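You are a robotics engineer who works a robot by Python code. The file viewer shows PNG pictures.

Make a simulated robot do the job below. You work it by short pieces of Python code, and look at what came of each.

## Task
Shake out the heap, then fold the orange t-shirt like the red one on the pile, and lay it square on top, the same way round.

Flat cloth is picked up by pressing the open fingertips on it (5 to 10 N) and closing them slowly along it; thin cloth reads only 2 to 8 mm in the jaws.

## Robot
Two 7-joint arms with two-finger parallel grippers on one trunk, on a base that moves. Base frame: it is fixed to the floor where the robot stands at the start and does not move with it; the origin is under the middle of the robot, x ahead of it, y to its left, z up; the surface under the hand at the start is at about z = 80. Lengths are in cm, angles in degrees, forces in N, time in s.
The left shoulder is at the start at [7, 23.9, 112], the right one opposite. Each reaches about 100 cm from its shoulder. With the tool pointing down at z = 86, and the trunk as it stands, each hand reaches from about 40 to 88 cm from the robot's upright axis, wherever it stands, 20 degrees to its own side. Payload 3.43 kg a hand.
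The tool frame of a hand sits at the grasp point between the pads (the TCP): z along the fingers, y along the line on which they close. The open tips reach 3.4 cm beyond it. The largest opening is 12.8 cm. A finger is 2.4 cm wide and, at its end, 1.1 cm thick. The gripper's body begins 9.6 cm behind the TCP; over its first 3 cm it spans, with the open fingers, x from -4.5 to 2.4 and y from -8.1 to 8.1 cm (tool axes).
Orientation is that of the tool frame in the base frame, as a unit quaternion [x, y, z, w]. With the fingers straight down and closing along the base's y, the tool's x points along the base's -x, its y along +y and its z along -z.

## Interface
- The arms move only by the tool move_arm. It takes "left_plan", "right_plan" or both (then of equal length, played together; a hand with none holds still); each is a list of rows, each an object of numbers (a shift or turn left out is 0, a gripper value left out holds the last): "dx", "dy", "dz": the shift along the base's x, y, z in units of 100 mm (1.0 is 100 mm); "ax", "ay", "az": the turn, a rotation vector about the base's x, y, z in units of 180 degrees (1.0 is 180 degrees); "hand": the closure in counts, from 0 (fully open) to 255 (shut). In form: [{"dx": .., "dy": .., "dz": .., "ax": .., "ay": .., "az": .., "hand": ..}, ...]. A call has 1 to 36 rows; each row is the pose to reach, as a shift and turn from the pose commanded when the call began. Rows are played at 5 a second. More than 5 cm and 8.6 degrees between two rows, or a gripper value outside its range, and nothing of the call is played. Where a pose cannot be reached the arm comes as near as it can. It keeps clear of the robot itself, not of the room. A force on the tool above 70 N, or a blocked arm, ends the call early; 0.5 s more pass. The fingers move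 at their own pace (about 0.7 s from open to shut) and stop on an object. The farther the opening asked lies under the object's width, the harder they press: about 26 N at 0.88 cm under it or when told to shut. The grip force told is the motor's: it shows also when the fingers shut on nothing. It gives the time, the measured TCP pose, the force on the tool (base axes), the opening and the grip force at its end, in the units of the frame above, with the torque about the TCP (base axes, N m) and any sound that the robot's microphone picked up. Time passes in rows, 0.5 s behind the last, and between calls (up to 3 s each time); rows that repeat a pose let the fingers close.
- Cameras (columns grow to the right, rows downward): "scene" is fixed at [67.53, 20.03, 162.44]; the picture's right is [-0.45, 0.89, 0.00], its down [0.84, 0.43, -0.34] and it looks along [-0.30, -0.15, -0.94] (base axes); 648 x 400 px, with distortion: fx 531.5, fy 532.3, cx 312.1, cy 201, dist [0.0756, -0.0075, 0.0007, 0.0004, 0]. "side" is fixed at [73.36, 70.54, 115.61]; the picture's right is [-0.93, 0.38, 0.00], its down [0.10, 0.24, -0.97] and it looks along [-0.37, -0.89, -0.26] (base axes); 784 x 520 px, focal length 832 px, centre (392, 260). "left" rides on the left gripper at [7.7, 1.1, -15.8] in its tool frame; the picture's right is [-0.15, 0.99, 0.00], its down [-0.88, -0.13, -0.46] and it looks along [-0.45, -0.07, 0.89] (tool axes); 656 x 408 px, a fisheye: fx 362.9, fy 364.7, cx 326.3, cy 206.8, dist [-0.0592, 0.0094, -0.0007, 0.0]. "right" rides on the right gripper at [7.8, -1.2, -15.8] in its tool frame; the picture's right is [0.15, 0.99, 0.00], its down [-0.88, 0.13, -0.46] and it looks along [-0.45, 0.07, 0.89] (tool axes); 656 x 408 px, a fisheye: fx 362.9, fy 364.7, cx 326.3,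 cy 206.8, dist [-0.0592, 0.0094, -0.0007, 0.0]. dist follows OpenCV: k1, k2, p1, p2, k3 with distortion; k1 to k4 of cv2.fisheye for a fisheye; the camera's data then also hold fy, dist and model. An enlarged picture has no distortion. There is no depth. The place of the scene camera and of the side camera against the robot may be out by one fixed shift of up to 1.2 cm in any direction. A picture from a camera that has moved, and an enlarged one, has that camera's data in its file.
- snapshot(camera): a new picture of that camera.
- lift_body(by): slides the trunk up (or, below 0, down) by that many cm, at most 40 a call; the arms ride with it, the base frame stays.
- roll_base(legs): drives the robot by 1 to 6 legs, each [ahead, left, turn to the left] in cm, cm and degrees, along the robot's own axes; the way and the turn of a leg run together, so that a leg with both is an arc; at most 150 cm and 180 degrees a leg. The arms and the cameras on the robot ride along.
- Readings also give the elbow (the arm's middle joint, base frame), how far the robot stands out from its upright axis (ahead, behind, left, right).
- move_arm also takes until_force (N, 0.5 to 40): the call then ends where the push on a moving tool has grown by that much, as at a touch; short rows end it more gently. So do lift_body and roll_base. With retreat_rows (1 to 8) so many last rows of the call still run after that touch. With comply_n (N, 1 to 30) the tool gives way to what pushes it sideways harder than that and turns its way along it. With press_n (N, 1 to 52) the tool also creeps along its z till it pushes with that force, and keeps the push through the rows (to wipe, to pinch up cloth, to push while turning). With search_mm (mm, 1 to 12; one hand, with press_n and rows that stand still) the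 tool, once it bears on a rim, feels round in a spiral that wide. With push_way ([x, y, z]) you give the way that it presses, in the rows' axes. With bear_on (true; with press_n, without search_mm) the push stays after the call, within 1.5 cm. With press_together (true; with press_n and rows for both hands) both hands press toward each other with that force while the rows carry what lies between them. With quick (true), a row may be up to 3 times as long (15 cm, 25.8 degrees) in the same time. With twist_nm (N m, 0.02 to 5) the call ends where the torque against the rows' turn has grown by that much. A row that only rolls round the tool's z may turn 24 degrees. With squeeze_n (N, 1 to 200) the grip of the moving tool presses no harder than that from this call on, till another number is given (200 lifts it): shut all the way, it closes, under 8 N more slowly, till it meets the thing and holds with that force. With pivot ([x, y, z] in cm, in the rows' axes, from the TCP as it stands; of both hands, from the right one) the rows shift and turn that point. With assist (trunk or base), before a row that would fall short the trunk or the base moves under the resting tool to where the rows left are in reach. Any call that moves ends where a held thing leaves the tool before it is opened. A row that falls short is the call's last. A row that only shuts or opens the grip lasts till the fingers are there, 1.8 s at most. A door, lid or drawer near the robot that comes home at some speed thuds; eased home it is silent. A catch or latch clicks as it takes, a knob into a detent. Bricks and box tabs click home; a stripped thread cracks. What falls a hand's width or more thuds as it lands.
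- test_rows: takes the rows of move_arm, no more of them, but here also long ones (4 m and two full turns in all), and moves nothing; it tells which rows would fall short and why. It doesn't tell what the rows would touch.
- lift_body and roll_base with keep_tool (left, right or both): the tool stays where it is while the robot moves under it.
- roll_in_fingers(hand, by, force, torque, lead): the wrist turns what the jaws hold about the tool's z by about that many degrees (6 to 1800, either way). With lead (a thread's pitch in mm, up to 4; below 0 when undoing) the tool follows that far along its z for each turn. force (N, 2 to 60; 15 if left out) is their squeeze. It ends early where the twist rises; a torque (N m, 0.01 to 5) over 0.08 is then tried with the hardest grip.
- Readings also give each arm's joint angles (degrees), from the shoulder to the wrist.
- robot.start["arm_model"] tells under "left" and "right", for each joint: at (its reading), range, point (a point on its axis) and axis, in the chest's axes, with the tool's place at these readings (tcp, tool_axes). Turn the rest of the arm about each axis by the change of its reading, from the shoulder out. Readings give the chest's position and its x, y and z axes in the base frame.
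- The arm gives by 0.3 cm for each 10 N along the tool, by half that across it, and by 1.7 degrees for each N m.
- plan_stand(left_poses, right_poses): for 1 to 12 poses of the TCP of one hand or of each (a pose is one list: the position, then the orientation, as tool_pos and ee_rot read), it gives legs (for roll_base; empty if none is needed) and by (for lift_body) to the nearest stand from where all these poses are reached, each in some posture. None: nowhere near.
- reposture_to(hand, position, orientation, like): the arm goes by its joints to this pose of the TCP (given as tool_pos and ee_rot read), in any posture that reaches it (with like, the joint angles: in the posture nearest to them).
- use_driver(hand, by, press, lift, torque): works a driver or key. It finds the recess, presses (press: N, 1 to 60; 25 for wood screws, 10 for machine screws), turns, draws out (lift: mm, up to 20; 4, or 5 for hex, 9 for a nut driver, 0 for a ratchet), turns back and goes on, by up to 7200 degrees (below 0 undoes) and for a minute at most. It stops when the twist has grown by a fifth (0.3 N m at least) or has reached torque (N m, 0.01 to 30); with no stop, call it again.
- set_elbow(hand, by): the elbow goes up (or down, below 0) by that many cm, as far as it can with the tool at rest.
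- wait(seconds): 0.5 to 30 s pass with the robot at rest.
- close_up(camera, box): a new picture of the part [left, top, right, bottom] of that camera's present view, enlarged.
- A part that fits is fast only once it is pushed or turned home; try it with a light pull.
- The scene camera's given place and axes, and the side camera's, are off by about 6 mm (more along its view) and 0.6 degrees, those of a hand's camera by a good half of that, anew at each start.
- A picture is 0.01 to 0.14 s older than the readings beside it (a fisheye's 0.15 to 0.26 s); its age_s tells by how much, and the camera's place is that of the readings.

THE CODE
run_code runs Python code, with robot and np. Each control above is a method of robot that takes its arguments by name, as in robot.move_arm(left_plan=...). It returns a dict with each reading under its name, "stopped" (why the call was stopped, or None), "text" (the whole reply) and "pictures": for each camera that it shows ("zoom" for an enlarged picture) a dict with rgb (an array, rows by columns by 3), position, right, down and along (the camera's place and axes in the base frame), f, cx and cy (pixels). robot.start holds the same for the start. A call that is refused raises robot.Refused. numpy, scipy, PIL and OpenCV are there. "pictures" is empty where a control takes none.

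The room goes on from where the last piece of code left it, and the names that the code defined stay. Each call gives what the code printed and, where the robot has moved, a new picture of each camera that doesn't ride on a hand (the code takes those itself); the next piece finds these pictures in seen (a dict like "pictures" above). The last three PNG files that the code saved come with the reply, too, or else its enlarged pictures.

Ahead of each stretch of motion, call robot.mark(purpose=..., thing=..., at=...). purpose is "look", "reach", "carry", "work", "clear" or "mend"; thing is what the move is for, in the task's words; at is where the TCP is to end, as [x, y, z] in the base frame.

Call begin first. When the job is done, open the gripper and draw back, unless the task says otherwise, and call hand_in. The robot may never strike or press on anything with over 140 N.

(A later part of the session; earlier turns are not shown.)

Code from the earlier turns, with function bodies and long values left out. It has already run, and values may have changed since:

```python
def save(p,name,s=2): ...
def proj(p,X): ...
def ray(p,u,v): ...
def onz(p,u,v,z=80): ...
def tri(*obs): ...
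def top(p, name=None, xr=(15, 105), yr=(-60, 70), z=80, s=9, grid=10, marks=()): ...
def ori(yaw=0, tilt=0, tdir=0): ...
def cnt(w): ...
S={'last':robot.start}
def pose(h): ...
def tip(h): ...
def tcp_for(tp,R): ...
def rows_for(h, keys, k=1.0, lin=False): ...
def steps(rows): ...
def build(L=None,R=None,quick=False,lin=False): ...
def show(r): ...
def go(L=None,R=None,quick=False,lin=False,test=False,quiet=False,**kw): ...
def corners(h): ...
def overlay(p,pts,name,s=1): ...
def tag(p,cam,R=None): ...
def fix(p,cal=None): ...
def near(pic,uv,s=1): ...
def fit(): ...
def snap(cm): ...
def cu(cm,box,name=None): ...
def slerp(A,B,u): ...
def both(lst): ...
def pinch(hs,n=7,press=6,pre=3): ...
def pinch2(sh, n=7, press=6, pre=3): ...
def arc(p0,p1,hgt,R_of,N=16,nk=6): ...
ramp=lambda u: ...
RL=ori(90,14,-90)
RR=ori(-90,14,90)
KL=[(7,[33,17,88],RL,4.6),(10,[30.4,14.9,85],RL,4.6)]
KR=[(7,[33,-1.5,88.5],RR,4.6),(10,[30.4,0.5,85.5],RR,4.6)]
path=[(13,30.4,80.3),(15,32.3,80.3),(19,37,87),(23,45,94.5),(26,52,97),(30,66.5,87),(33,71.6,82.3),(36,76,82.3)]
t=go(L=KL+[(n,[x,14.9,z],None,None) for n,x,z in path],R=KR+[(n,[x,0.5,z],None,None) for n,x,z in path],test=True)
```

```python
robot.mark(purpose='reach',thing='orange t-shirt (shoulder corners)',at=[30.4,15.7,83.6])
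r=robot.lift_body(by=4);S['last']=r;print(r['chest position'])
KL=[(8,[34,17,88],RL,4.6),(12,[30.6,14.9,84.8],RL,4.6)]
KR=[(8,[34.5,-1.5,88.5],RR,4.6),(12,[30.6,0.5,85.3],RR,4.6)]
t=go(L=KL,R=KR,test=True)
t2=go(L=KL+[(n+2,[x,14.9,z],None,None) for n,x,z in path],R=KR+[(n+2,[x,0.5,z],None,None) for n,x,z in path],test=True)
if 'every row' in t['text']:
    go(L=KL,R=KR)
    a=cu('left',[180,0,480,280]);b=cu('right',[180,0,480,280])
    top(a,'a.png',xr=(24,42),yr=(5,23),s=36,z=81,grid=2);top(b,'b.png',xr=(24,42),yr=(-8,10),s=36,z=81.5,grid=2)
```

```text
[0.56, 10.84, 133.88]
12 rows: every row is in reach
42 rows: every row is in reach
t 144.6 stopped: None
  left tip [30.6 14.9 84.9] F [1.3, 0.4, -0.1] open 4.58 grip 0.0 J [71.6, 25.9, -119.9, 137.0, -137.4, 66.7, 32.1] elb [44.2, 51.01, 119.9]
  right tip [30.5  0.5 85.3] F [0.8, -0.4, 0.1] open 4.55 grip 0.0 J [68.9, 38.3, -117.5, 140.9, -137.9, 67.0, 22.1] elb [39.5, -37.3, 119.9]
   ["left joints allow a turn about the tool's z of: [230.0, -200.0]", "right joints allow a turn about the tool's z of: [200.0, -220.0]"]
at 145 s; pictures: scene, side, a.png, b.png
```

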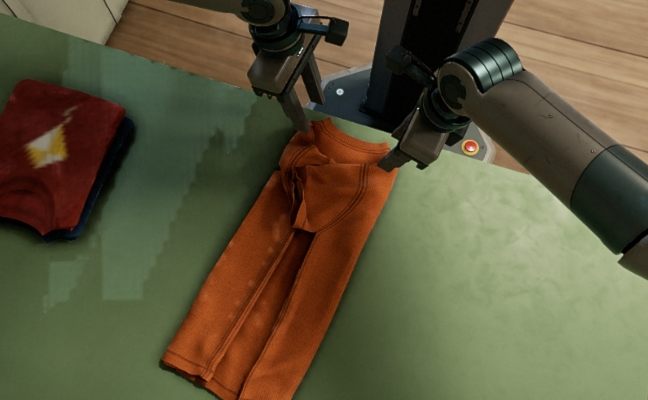

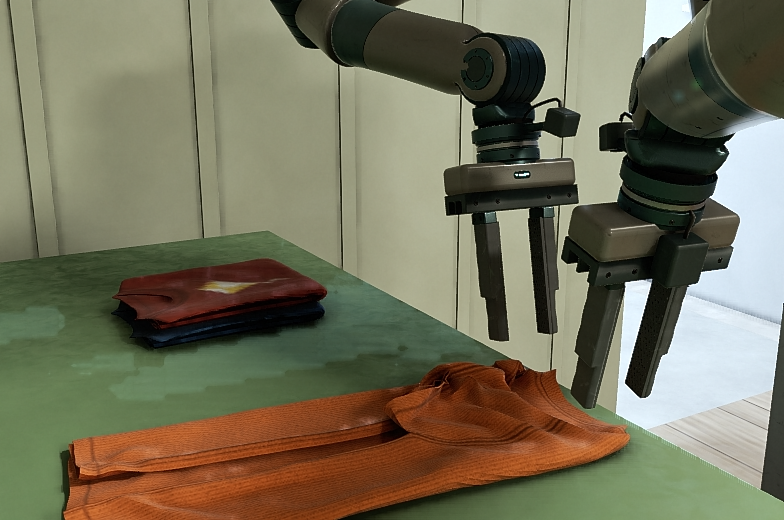

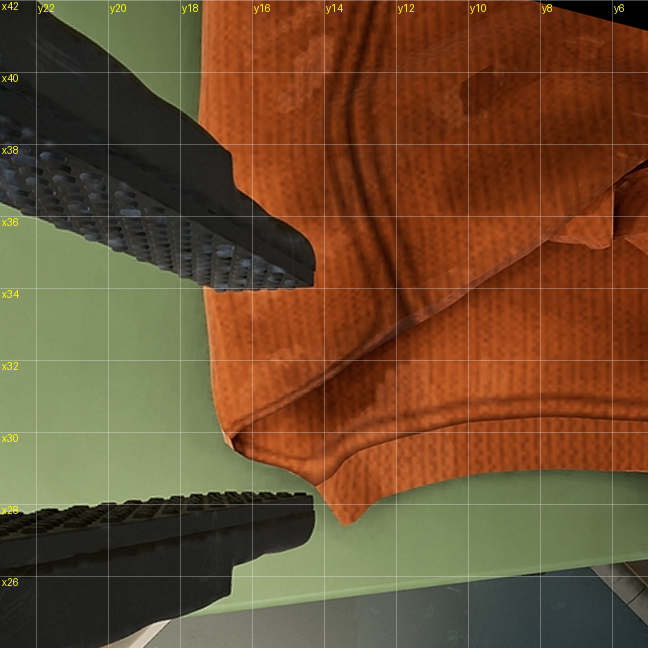

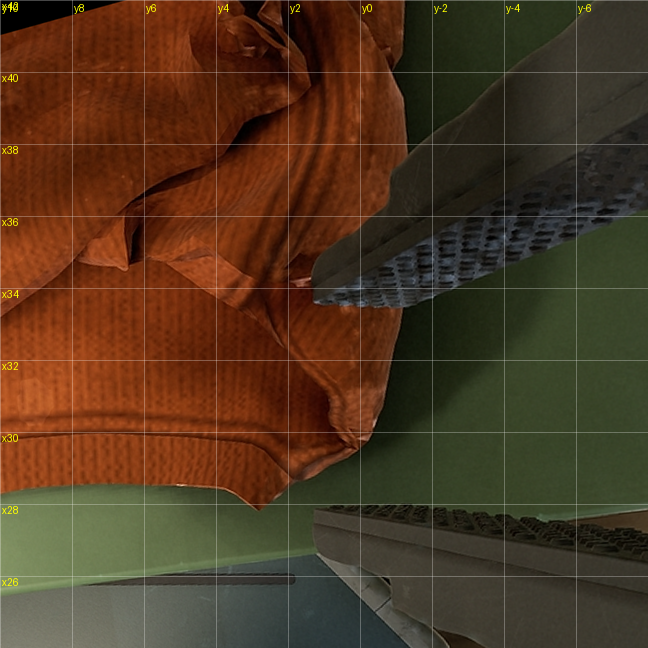

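```python
go(L=[(5,[30.55,15.4,81.1],None,None)],R=[(5,[30.6,0.45,81.1],None,None)])
pinch2({'right':np.array([1.8,0]),'left':np.array([1.8,0])},n=8,press=7)
a=cu('left',[200,60,460,280],'a.png');b=cu('right',[200,60,460,280],'b.png')
```

```text
t 146.1 stopped: None
  left tip [30.5 15.4 81.1] F [1.3, 0.1, 0.2] open 4.58 grip 0.0 J [68.2, 26.6, -122.1, 132.9, -141.3, 64.0, 30.2] elb [43.1, 51.5, 117.7]
  right tip [30.7  0.5 81.1] F [0.6, -0.7, 0.5] open 4.55 grip 0.1 J [64.8, 38.0, -118.7, 135.5, -141.8, 64.1, 20.1] elb [38.5, -37.2, 117.4]
   ["left joints allow a turn about the tool's z of: [230.0, -220.0]", "right joints allow a turn about the tool's z of: [220.0, -220.0]"]
t 149.0 stopped: None
  left tip [32.2 15.2 80.6] F [-1.4, 0.5, 7.2] open 0.66 grip 5.7 J [68.9, 26.8, -121.6, 130.2, -139.4, 61.5, 27.6] elb [43.2, 51.7, 118.2]
  right tip [32.2  0.7 80.7] F [-2.4, 0.0, 7.0] open 0.63 grip 4.0 J [65.3, 38.1, -118.0, 132.9, -139.9, 61.7, 17.8] elb [38.6, -37.2, 117.8]
   ["left joints allow a turn about the tool's z of: [230.0, -220.0]", "right joints allow a turn about the tool's z of: [230.0, -220.0]"]
at 149 s; pictures: scene, side, a.png, b.png
```

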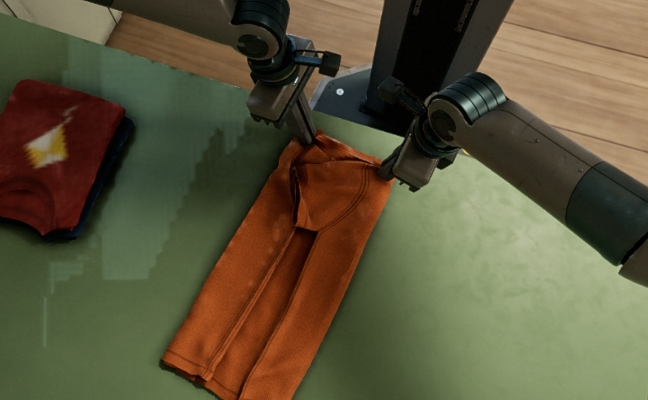

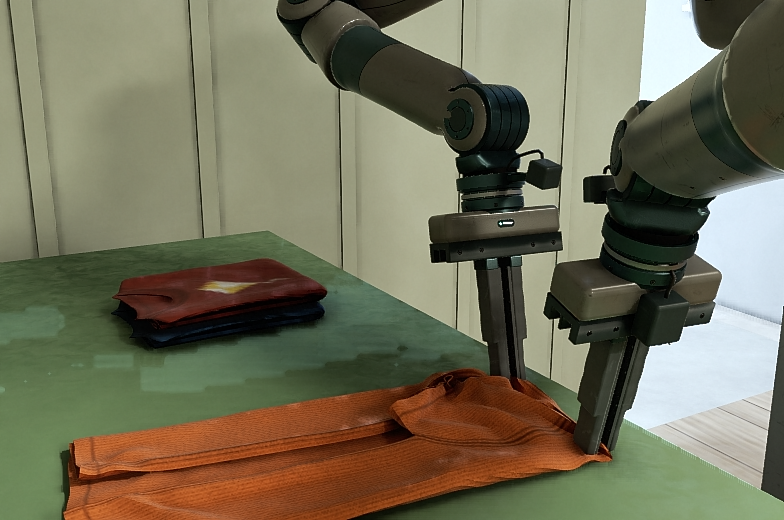

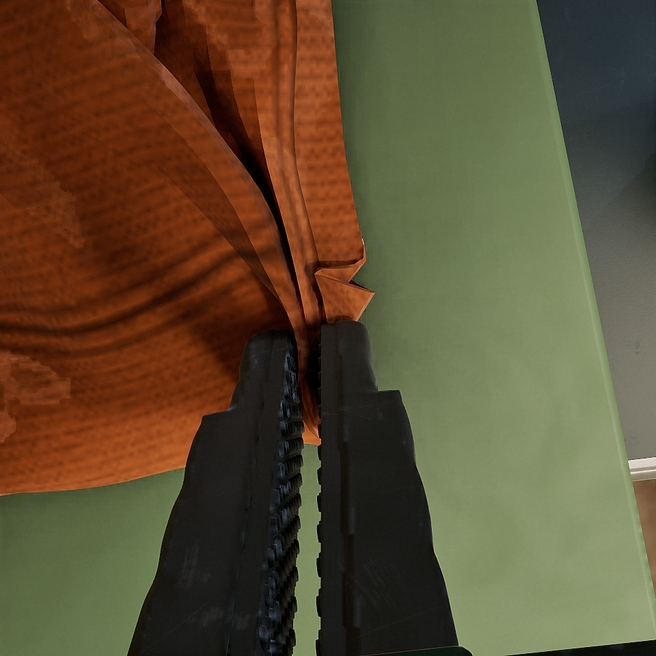

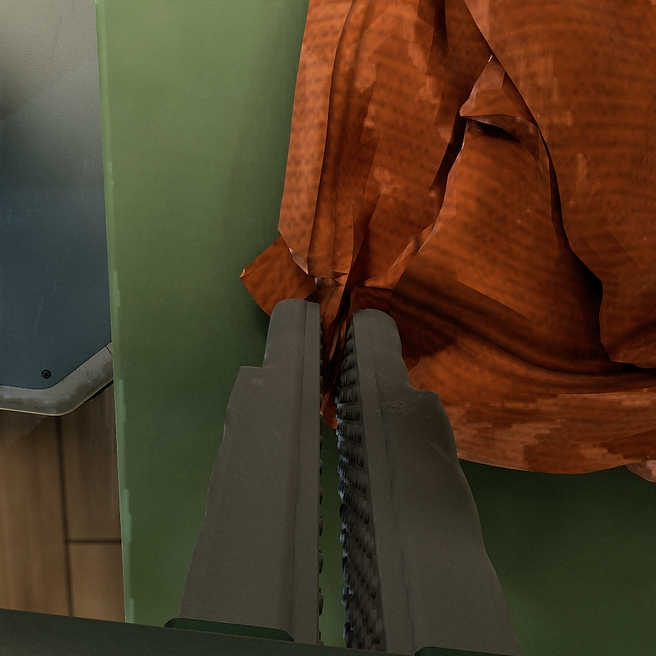

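```python
robot.mark(purpose='work',thing='orange t-shirt (fold it in half)',at=[71.6,15.5,85.7])
path=[(4,35.5,86.5,0.1),(8,43.5,94,0.3),(12,52,97.3,0.5),(16,60,94,0.8),(21,68,87,1)]
KL=[(n,[x,15.25-0.55*u,z],None,None) for n,x,z,u in path];KR=[(n,[x,0.65-0.65*u,z],None,None) for n,x,z,u in path]
t=go(L=KL,R=KR,test=True)
if 'every row' in t['text']:
    go(L=KL,R=KR)
    pl=snap('left');pr=snap('right');save(pl,'a.png',1.5);save(pr,'b.png',1.5);top(snap('scene'),'c.png',xr=(42,82),yr=(-12,28),s=18,z=81,grid=5)
```

```text
21 rows: every row is in reach
t 153.9 stopped: None
  left tip [68.1 14.8 86.7] F [1.2, -0.3, 0.0] open 0.38 grip 26.0 J [81.5, 18.6, -109.0, 74.0, -83.5, 55.1, -36.9] elb [48.0, 45.5, 126.6]
  right tip [68.2 -0.1 86.7] F [0.1, 0.2, 0.0] open 0.42 grip 25.9 J [80.3, 26.3, -106.6, 76.9, -84.5, 56.6, -42.1] elb [46.1, -29.3, 126.2]
   ["left joints allow a turn about the tool's z of: [130.0, -230.0]", "right joints allow a turn about the tool's z of: [220.0, -120.0]"]
at 154 s; pictures: scene, side, a.png, b.png, c.png
```

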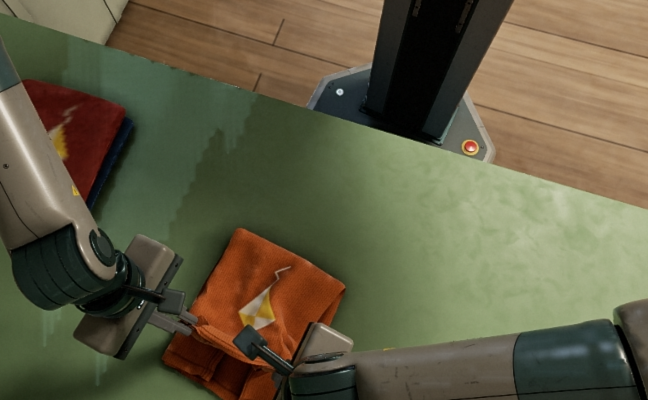

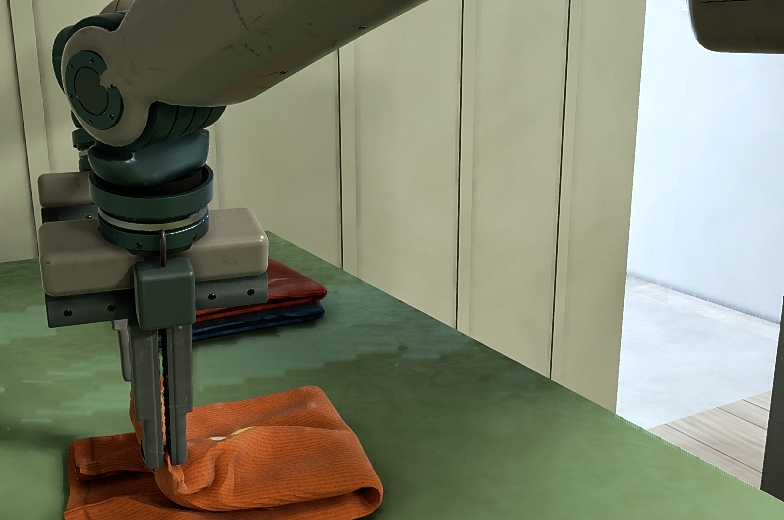

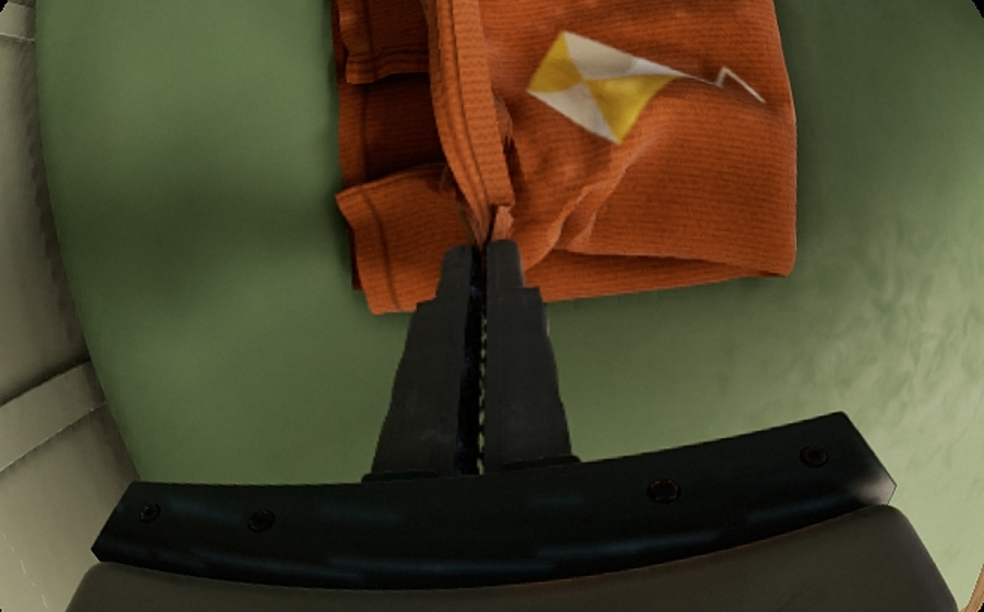

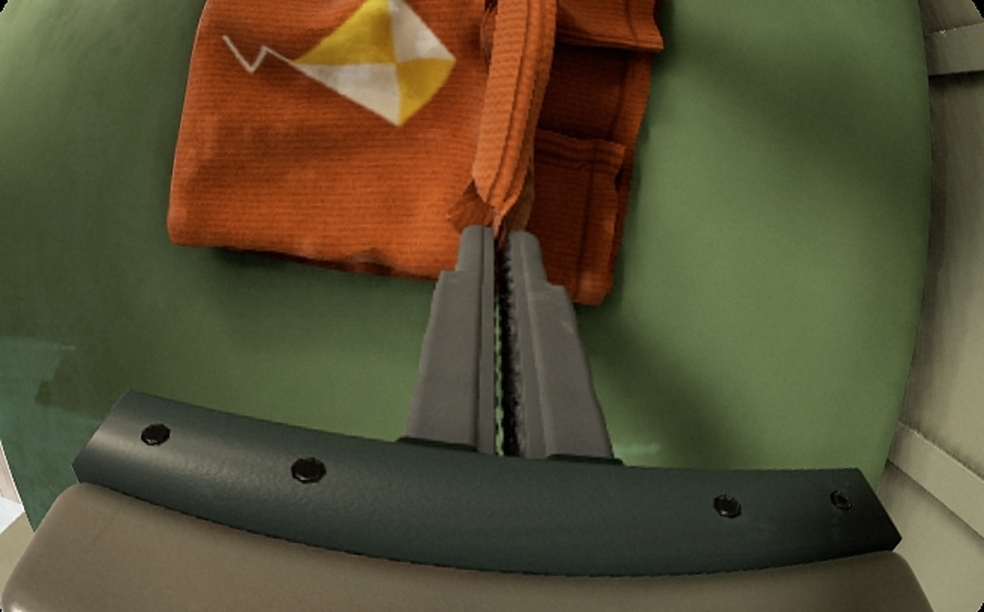

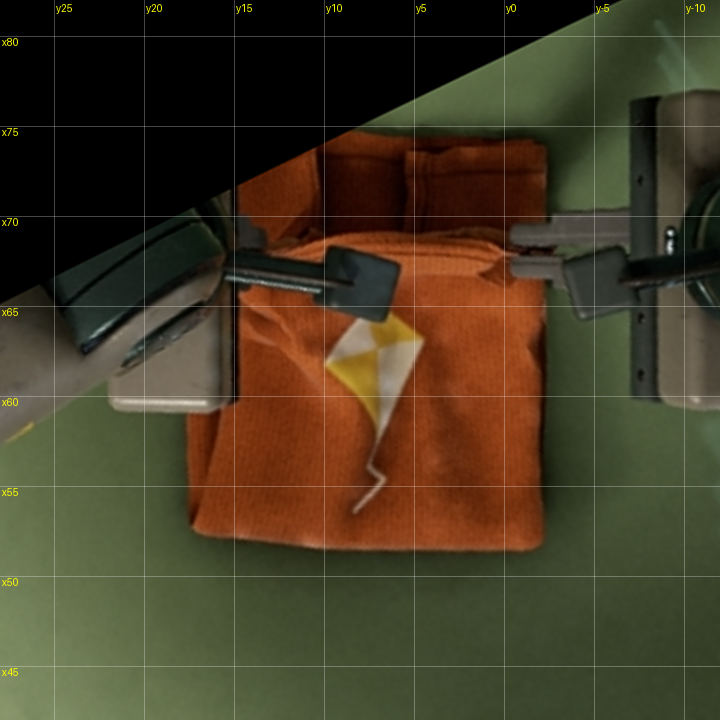

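```python
a=cu('side',[50,380,400,520],'a.png');b=cu('left',[300,60,560,230],'b.png');top(pl,'c.png',xr=(48,80),yr=(-6,26),s=24,z=82,grid=2)
```

```text
at 154 s; pictures: a.png, b.png, c.png
```

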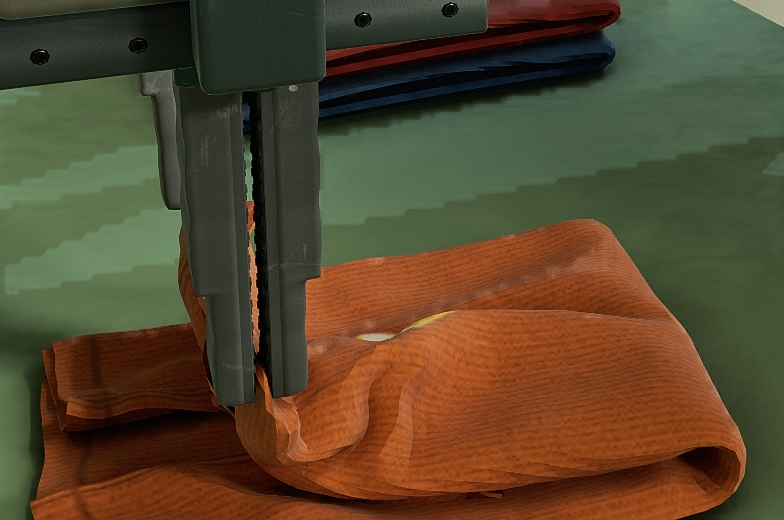

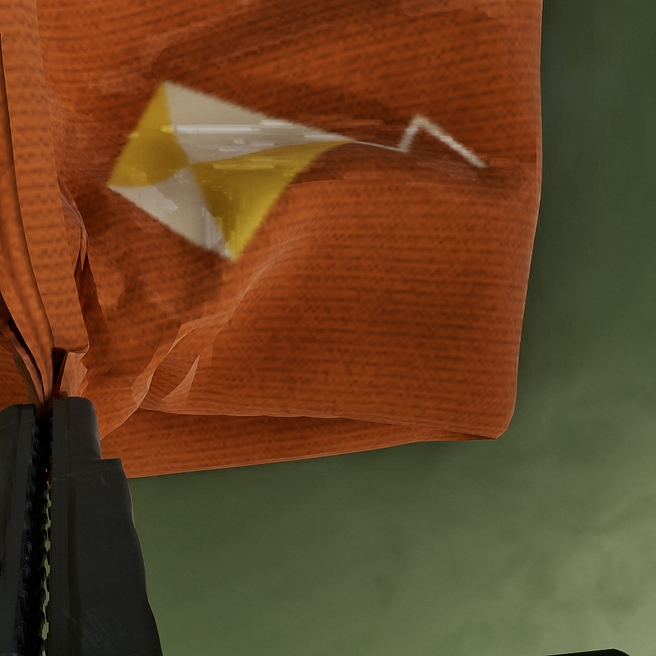

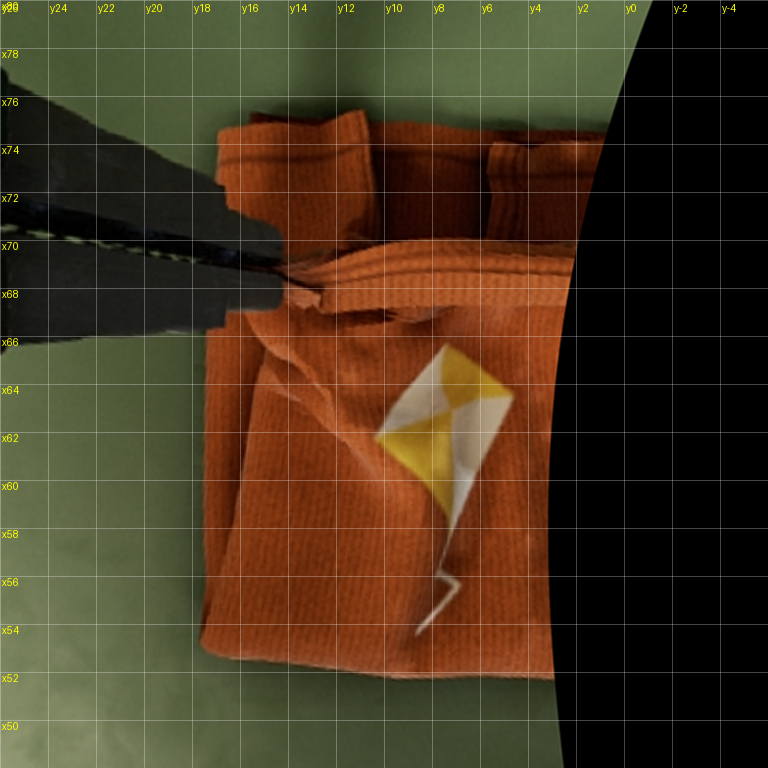

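```python
c=cu('right',[100,0,360,190],'a.png');d=cu('scene',[185,220,355,370],'b.png')
```

```text
at 154 s; pictures: a.png, b.png
```

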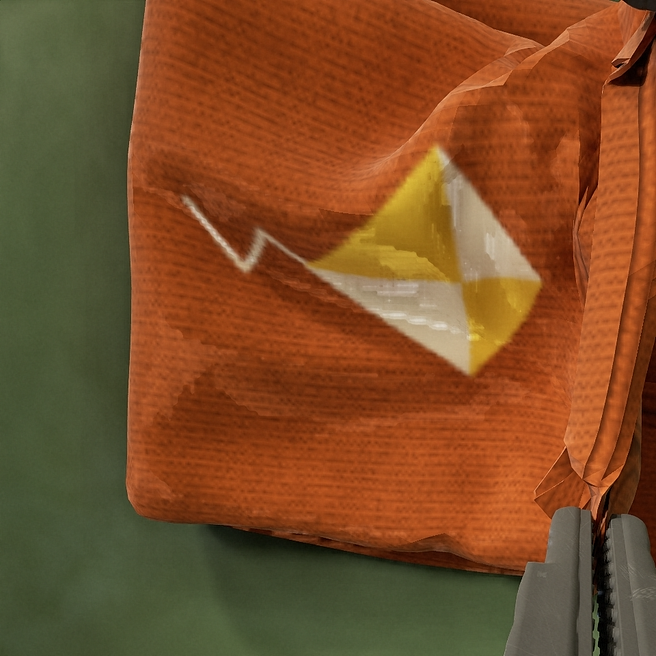

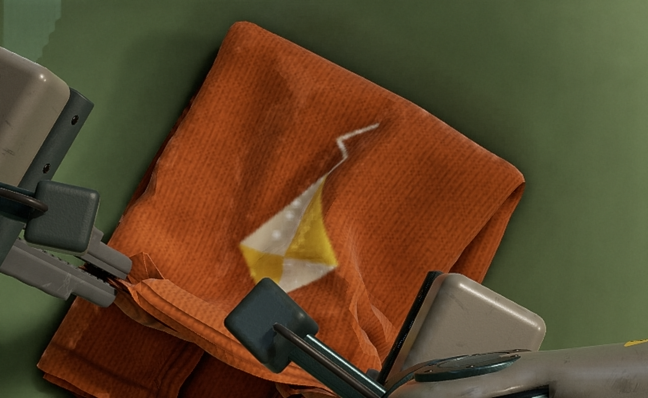

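```python
for nm,pb,pc,pd_ in[('tail end',(487,165),(186,198),(379,124)),('zig',(418,118),(246,270),(338,139)),('zag',(403,150),(260,232),(345,158)),('left vertex',(233,261),(438,146),(338,266)),('centre',(190,162),(461,282),(284,257)),('right vertex',(165,82),(472,375),(240,245))]:
    print(nm,tri((b,*pb),(c,*pc),(d,*pd_)))
print('top',tri((b,108,186),(c,542,283)))
for u,v in[(455,312),(560,313),(670,320),(600,222),(745,460),(380,500)]:
    o,dd=ray(a,u,v);print((u,v),[(o+dd*(y-o[1])/dd[1]).round(1) for y in(-1,9,16)])
```

```text
tail end (array([53.85,  8.73, 82.76]), [0.06, 0.05, 0.04])
zig (array([55.58,  6.96, 82.23]), [0.09, 0.1, 0.03])
zag (array([56.5 ,  7.98, 83.24]), [0.12, 0.14, 0.05])
left vertex (array([62.16, 10.61, 84.92]), [0.2, 0.13, 0.08])
centre (array([62.9 ,  7.46, 83.25]), [0.18, 0.13, 0.06])
right vertex (array([63.34,  4.77, 82.11]), [0.12, 0.07, 0.06])
top (array([65.55,  7.78, 83.52]), [0.16, 0.16])
(455, 312) [array([58.5, -1. , 79.8]), array([60.6,  9. , 84.8]), array([62.1, 16. , 88.3])]
(560, 313) [array([54. , -1. , 78.9]), array([56.7,  9. , 84. ]), array([58.6, 16. , 87.6])]
(670, 320) [array([49. , -1. , 77.6]), array([52.5,  9. , 82.9]), array([54.9, 16. , 86.6])]
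(600, 222) [array([52.1, -1. , 82.8]), array([55.1,  9. , 87.3]), array([57.2, 16. , 90.5])]
(745, 460) [array([45.5, -1. , 70. ]), array([49.5,  9. , 76.4]), array([52.2, 16. , 80.8])]
(380, 500) [array([62. , -1. , 71.8]), array([63.6,  9. , 77.9]), array([64.7, 16. , 82.2])]
at 154 s; pictures: none, as the robot has not moved
```

```python
path=[(5,60,94.5,0.8),(9,52,98,0.5),(13,43.5,95.5,0.3),(18,35,88,0.1),(23,31.9,81.4,0)]
KL=[(n,[x,15.25-0.55*u,z],None,None) for n,x,z,u in path];KR=[(n,[x,0.65-0.65*u,z],None,None) for n,x,z,u in path]
t=go(L=KL,R=KR,test=True)
if 'every row' in t['text']:
    robot.mark(purpose='mend',thing='orange t-shirt (open the half fold: sleeve doubled back inside)',at=[31.9,16,84.7])
    go(L=KL,R=KR)
    top(snap('scene'),'a.png',xr=(22,82),yr=(-22,40),s=15,z=81,grid=5);a=cu('scene',[250,100,420,250],'b.png');b=cu('side',[380,330,650,500],'c.png')
```

```text
23 rows: every row is in reach
t 159.0 stopped: None
  left tip [31.9 15.2 81.4] F [1.3, 0.0, 1.4] open 0.38 grip 26.3 J [70.3, 26.3, -122.4, 131.8, -139.5, 62.0, 29.7] elb [43.7, 51.3, 118.9]
  right tip [32.   0.7 81.5] F [0.6, -0.4, 1.3] open 0.42 grip 25.9 J [66.9, 37.9, -118.9, 134.5, -139.5, 62.0, 19.3] elb [39.1, -37.1, 118.5]
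   ["left joints allow a turn about the tool's z of: [230.0, -220.0]", "right joints allow a turn about the tool's z of: [220.0, -220.0]"]
at 159 s; pictures: scene, side, a.png, b.png, c.png
```

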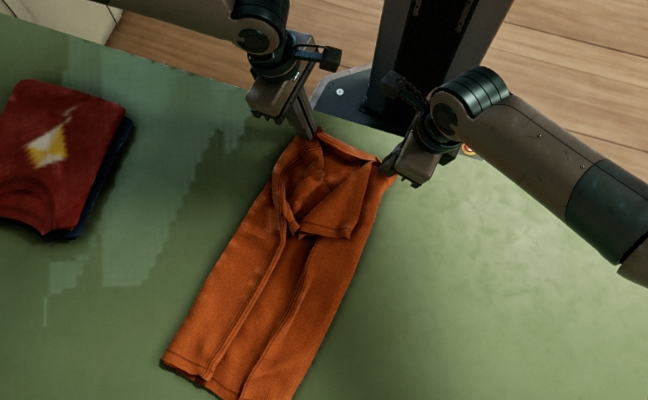

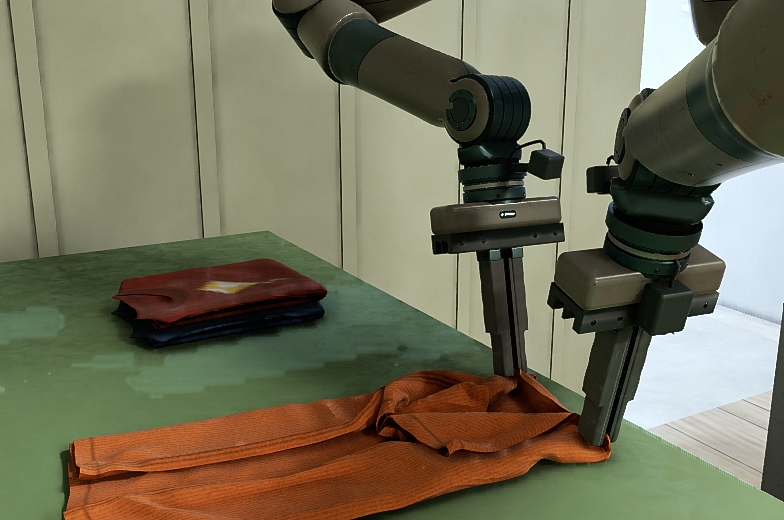

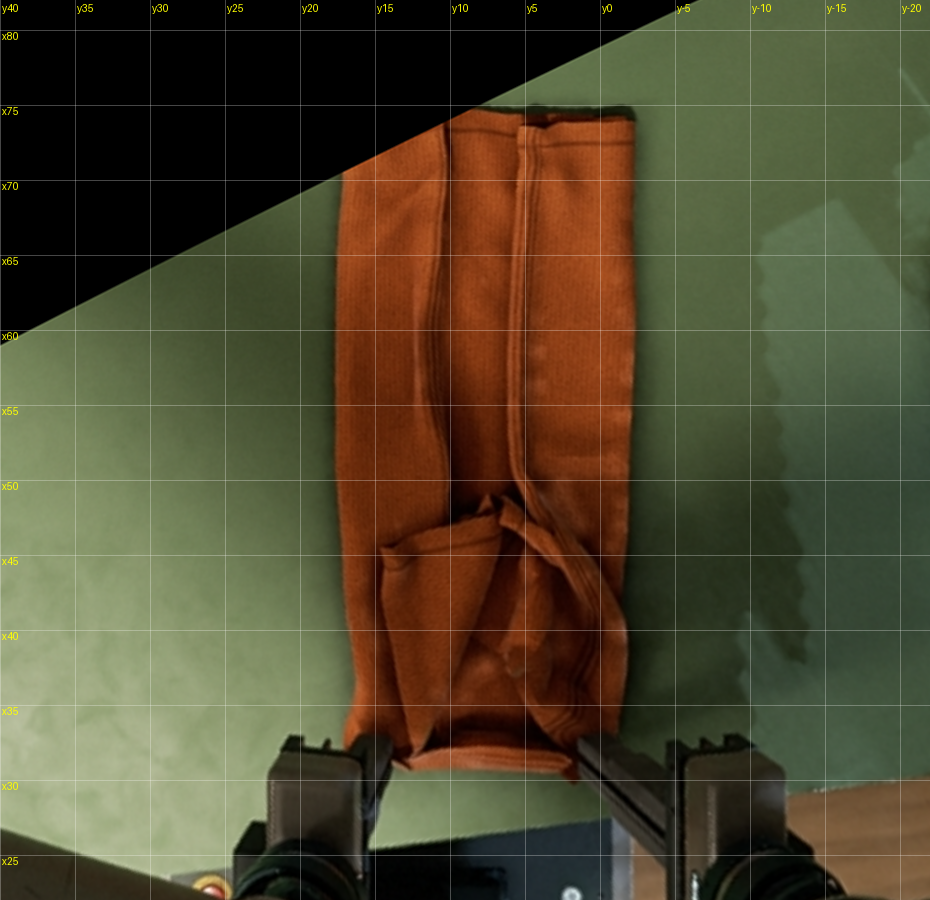

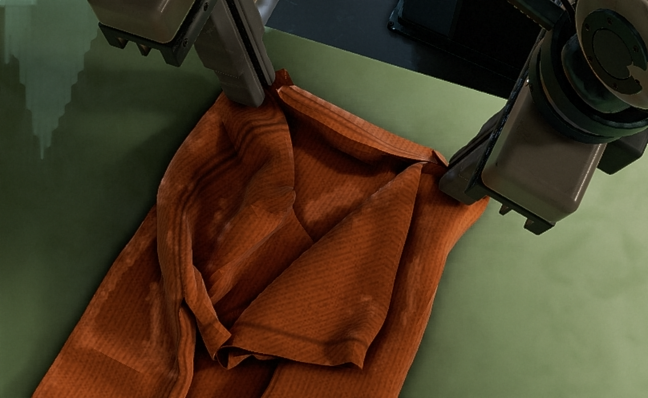

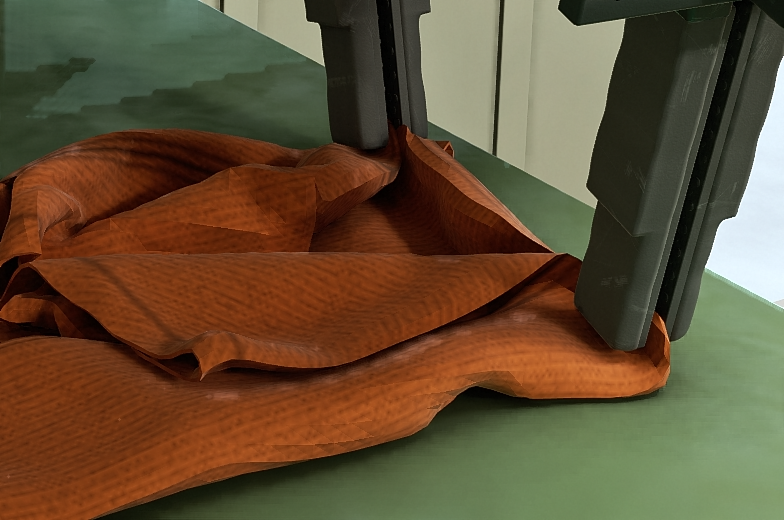

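```python
KL=[(3,[30.5,15.25,81.3],None,3),(8,[26.8,15.25,81.2],ori(90,12,-95),3.3),(13,[31,18,88],ori(80,12,-90),4),(19,[42,22,96],ori(60,5,-90),4)]
KR=[(3,[30.5,0.65,81.3],None,3),(8,[26.8,0.65,81.2],ori(-90,12,95),3.3),(13,[31,-1,88],ori(-80,12,90),4),(19,[41,-4,96],ori(-60,5,90),4)]
t=go(L=KL,R=KR,test=True)
if 'every row' in t['text']:
    go(L=KL,R=KR)
    top(snap('scene'),'a.png',xr=(22,60),yr=(-10,28),s=22,z=81.5,grid=2);a=cu('scene',[250,100,420,250],'b.png');b=cu('side',[360,330,650,500],'c.png')
```

```text
19 rows: every row is in reach
t 163.4 stopped: None
  left tip [42. 22. 96.] F [0.3, 0.0, -0.3] open 3.78 grip 0.0 J [102.4, 29.1, -126.2, 132.7, -104.7, 55.8, -15.5] elb [45.2, 53.4, 140.2]
  right tip [41.  -4.1 96. ] F [-0.2, -0.2, -0.7] open 3.81 grip 0.1 J [97.1, 38.2, -120.5, 135.9, -106.7, 63.1, -20.4] elb [42.3, -37.4, 136.5]
   ["left joints allow a turn about the tool's z of: [160.0, -190.0]", "right joints allow a turn about the tool's z of: [200.0, -160.0]"]
at 163 s; pictures: scene, side, a.png, b.png, c.png
```

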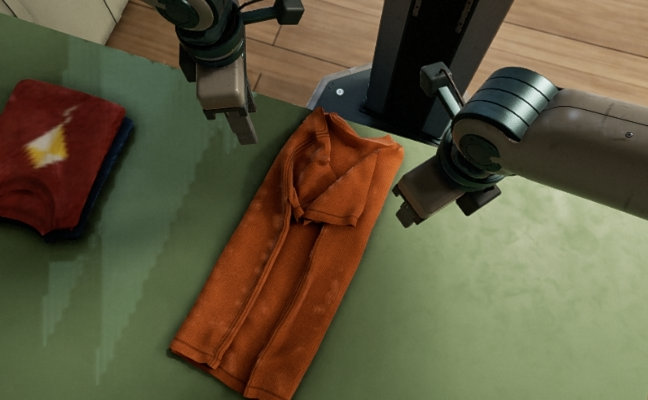

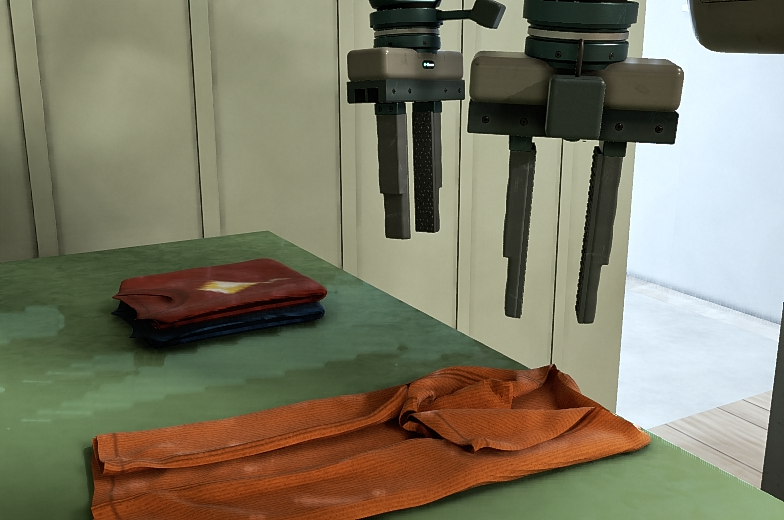

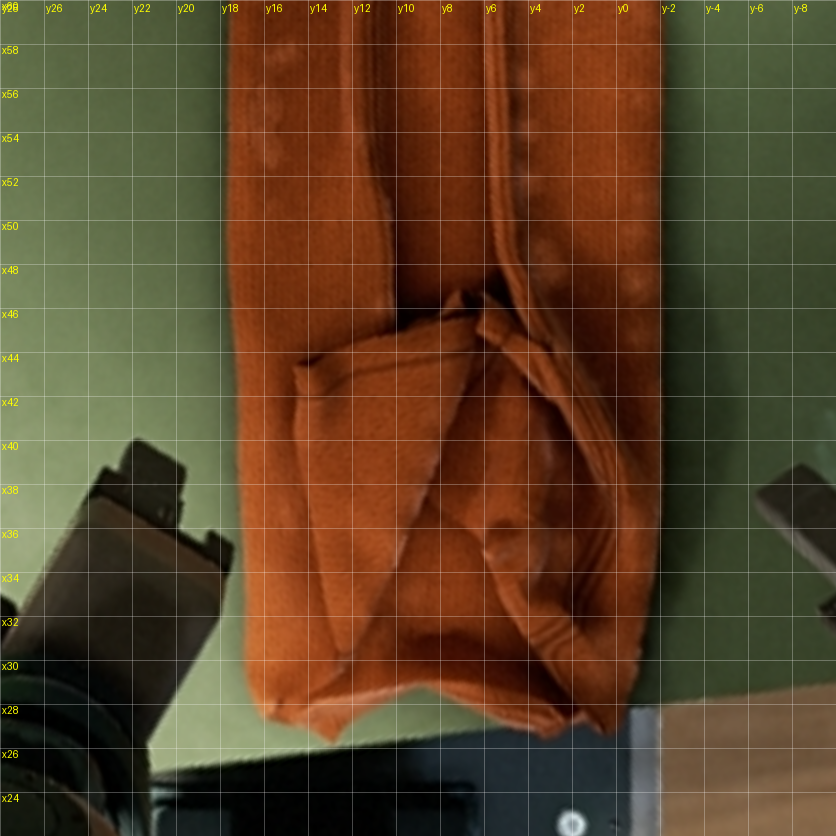

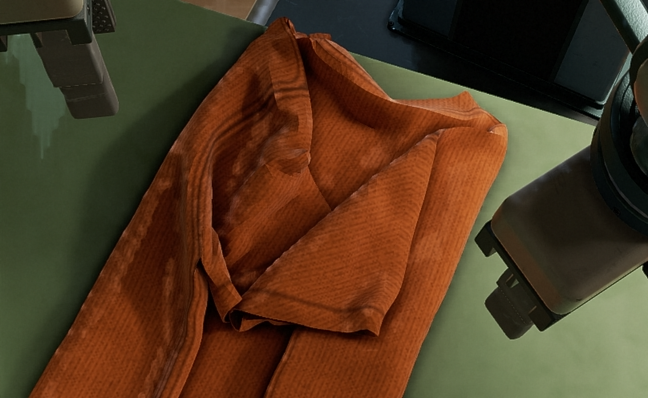

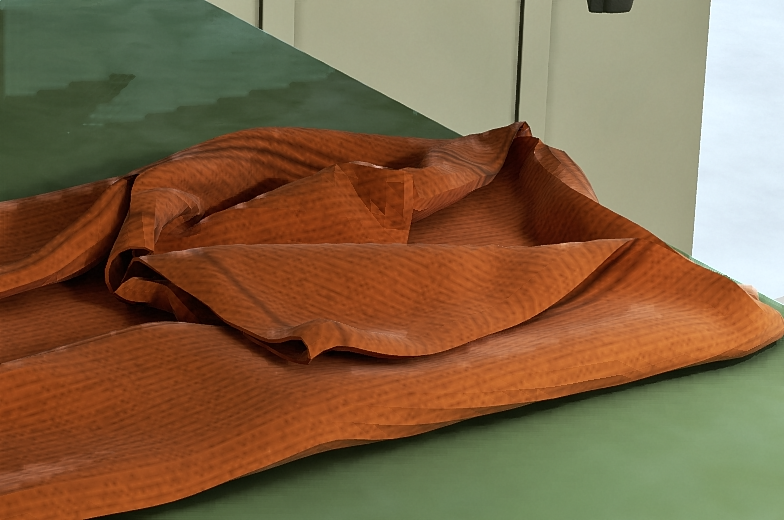

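```python
pl=snap('left');pr=snap('right');save(pl,'a.png');save(pr,'b.png');c=cu('scene',[285,95,410,175],'c.png')
```

```text
at 163 s; pictures: a.png, b.png, c.png
```

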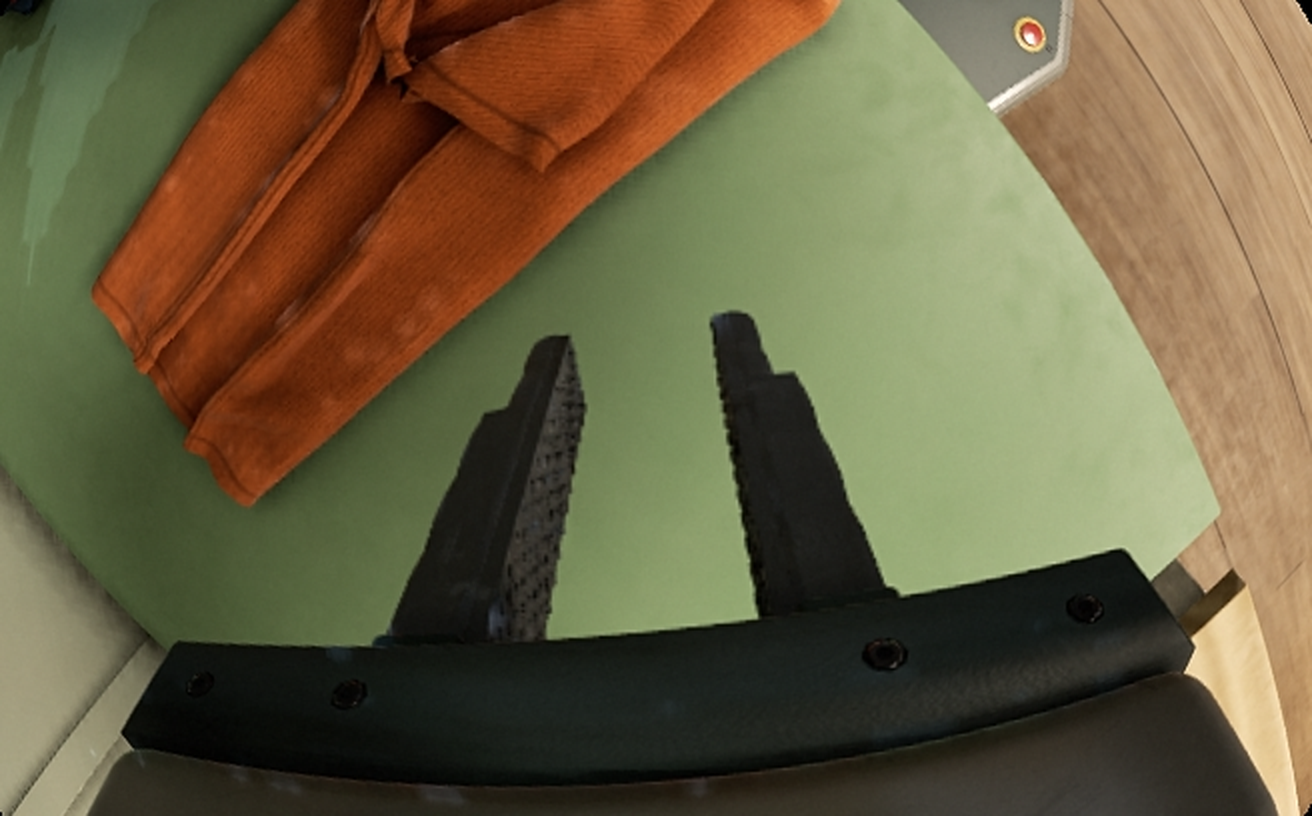

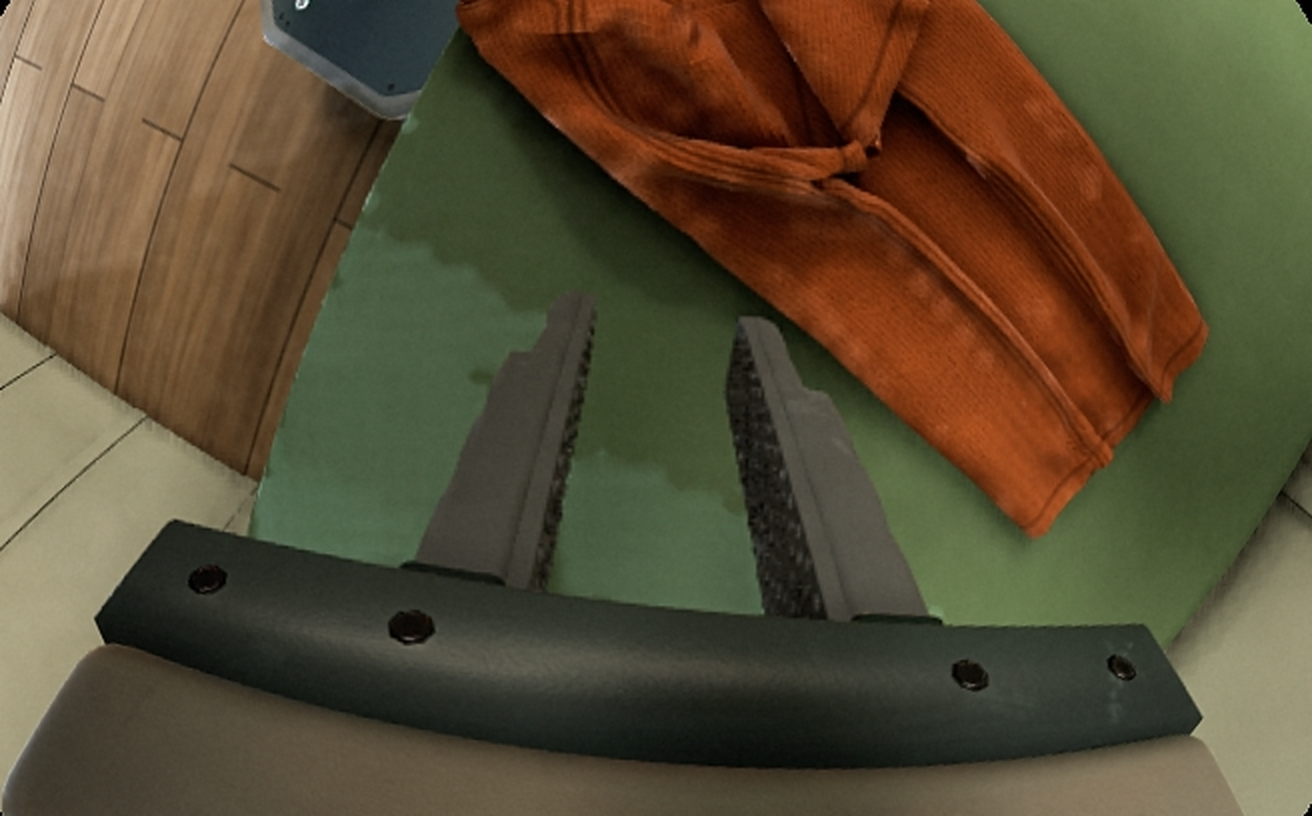

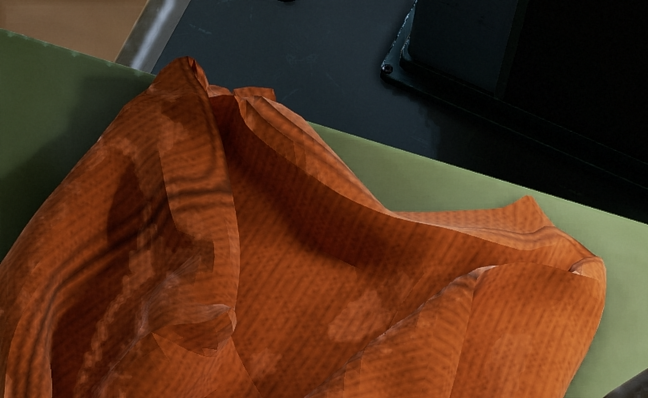

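```python
robot.mark(purpose='mend',thing='orange t-shirt (lay the doubled-back sleeve flat)',at=[41.3,13.8,85])
KL=[(12,[41.3,13.9,86],ori(-12),3.8)];KR=[(12,[40,-6,94],ori(0,10,90),3.8)]
t=go(L=KL,R=KR,test=True)
if 'every row' in t['text']:
    go(L=KL,R=KR)
    a=cu('left',[160,0,460,260],'a.png');top(a,'b.png',xr=(32,52),yr=(0,20),s=36,z=82,grid=2);b=cu('side',[390,370,580,480],'c.png')
```

```text
12 rows: every row is in reach
t 166.3 stopped: None
  left tip [41.3 13.9 86. ] F [0.3, -0.1, 0.2] open 3.78 grip 0.1 J [89.4, 11.9, -127.0, 119.5, -111.3, 58.4, -78.1] elb [49.4, 41.1, 131.6]
  right tip [40. -6. 94.] F [0.6, 0.3, 0.1] open 3.81 grip 0.1 J [94.8, 45.0, -123.9, 136.9, -112.4, 56.9, -84.1] elb [39.31, -41.4, 134.9]
   ["left joints allow a turn about the tool's z of: [100.0, -280.0]", "right joints allow a turn about the tool's z of: [270.0, -100.0]"]
at 166 s; pictures: scene, side, a.png, b.png, c.png
```

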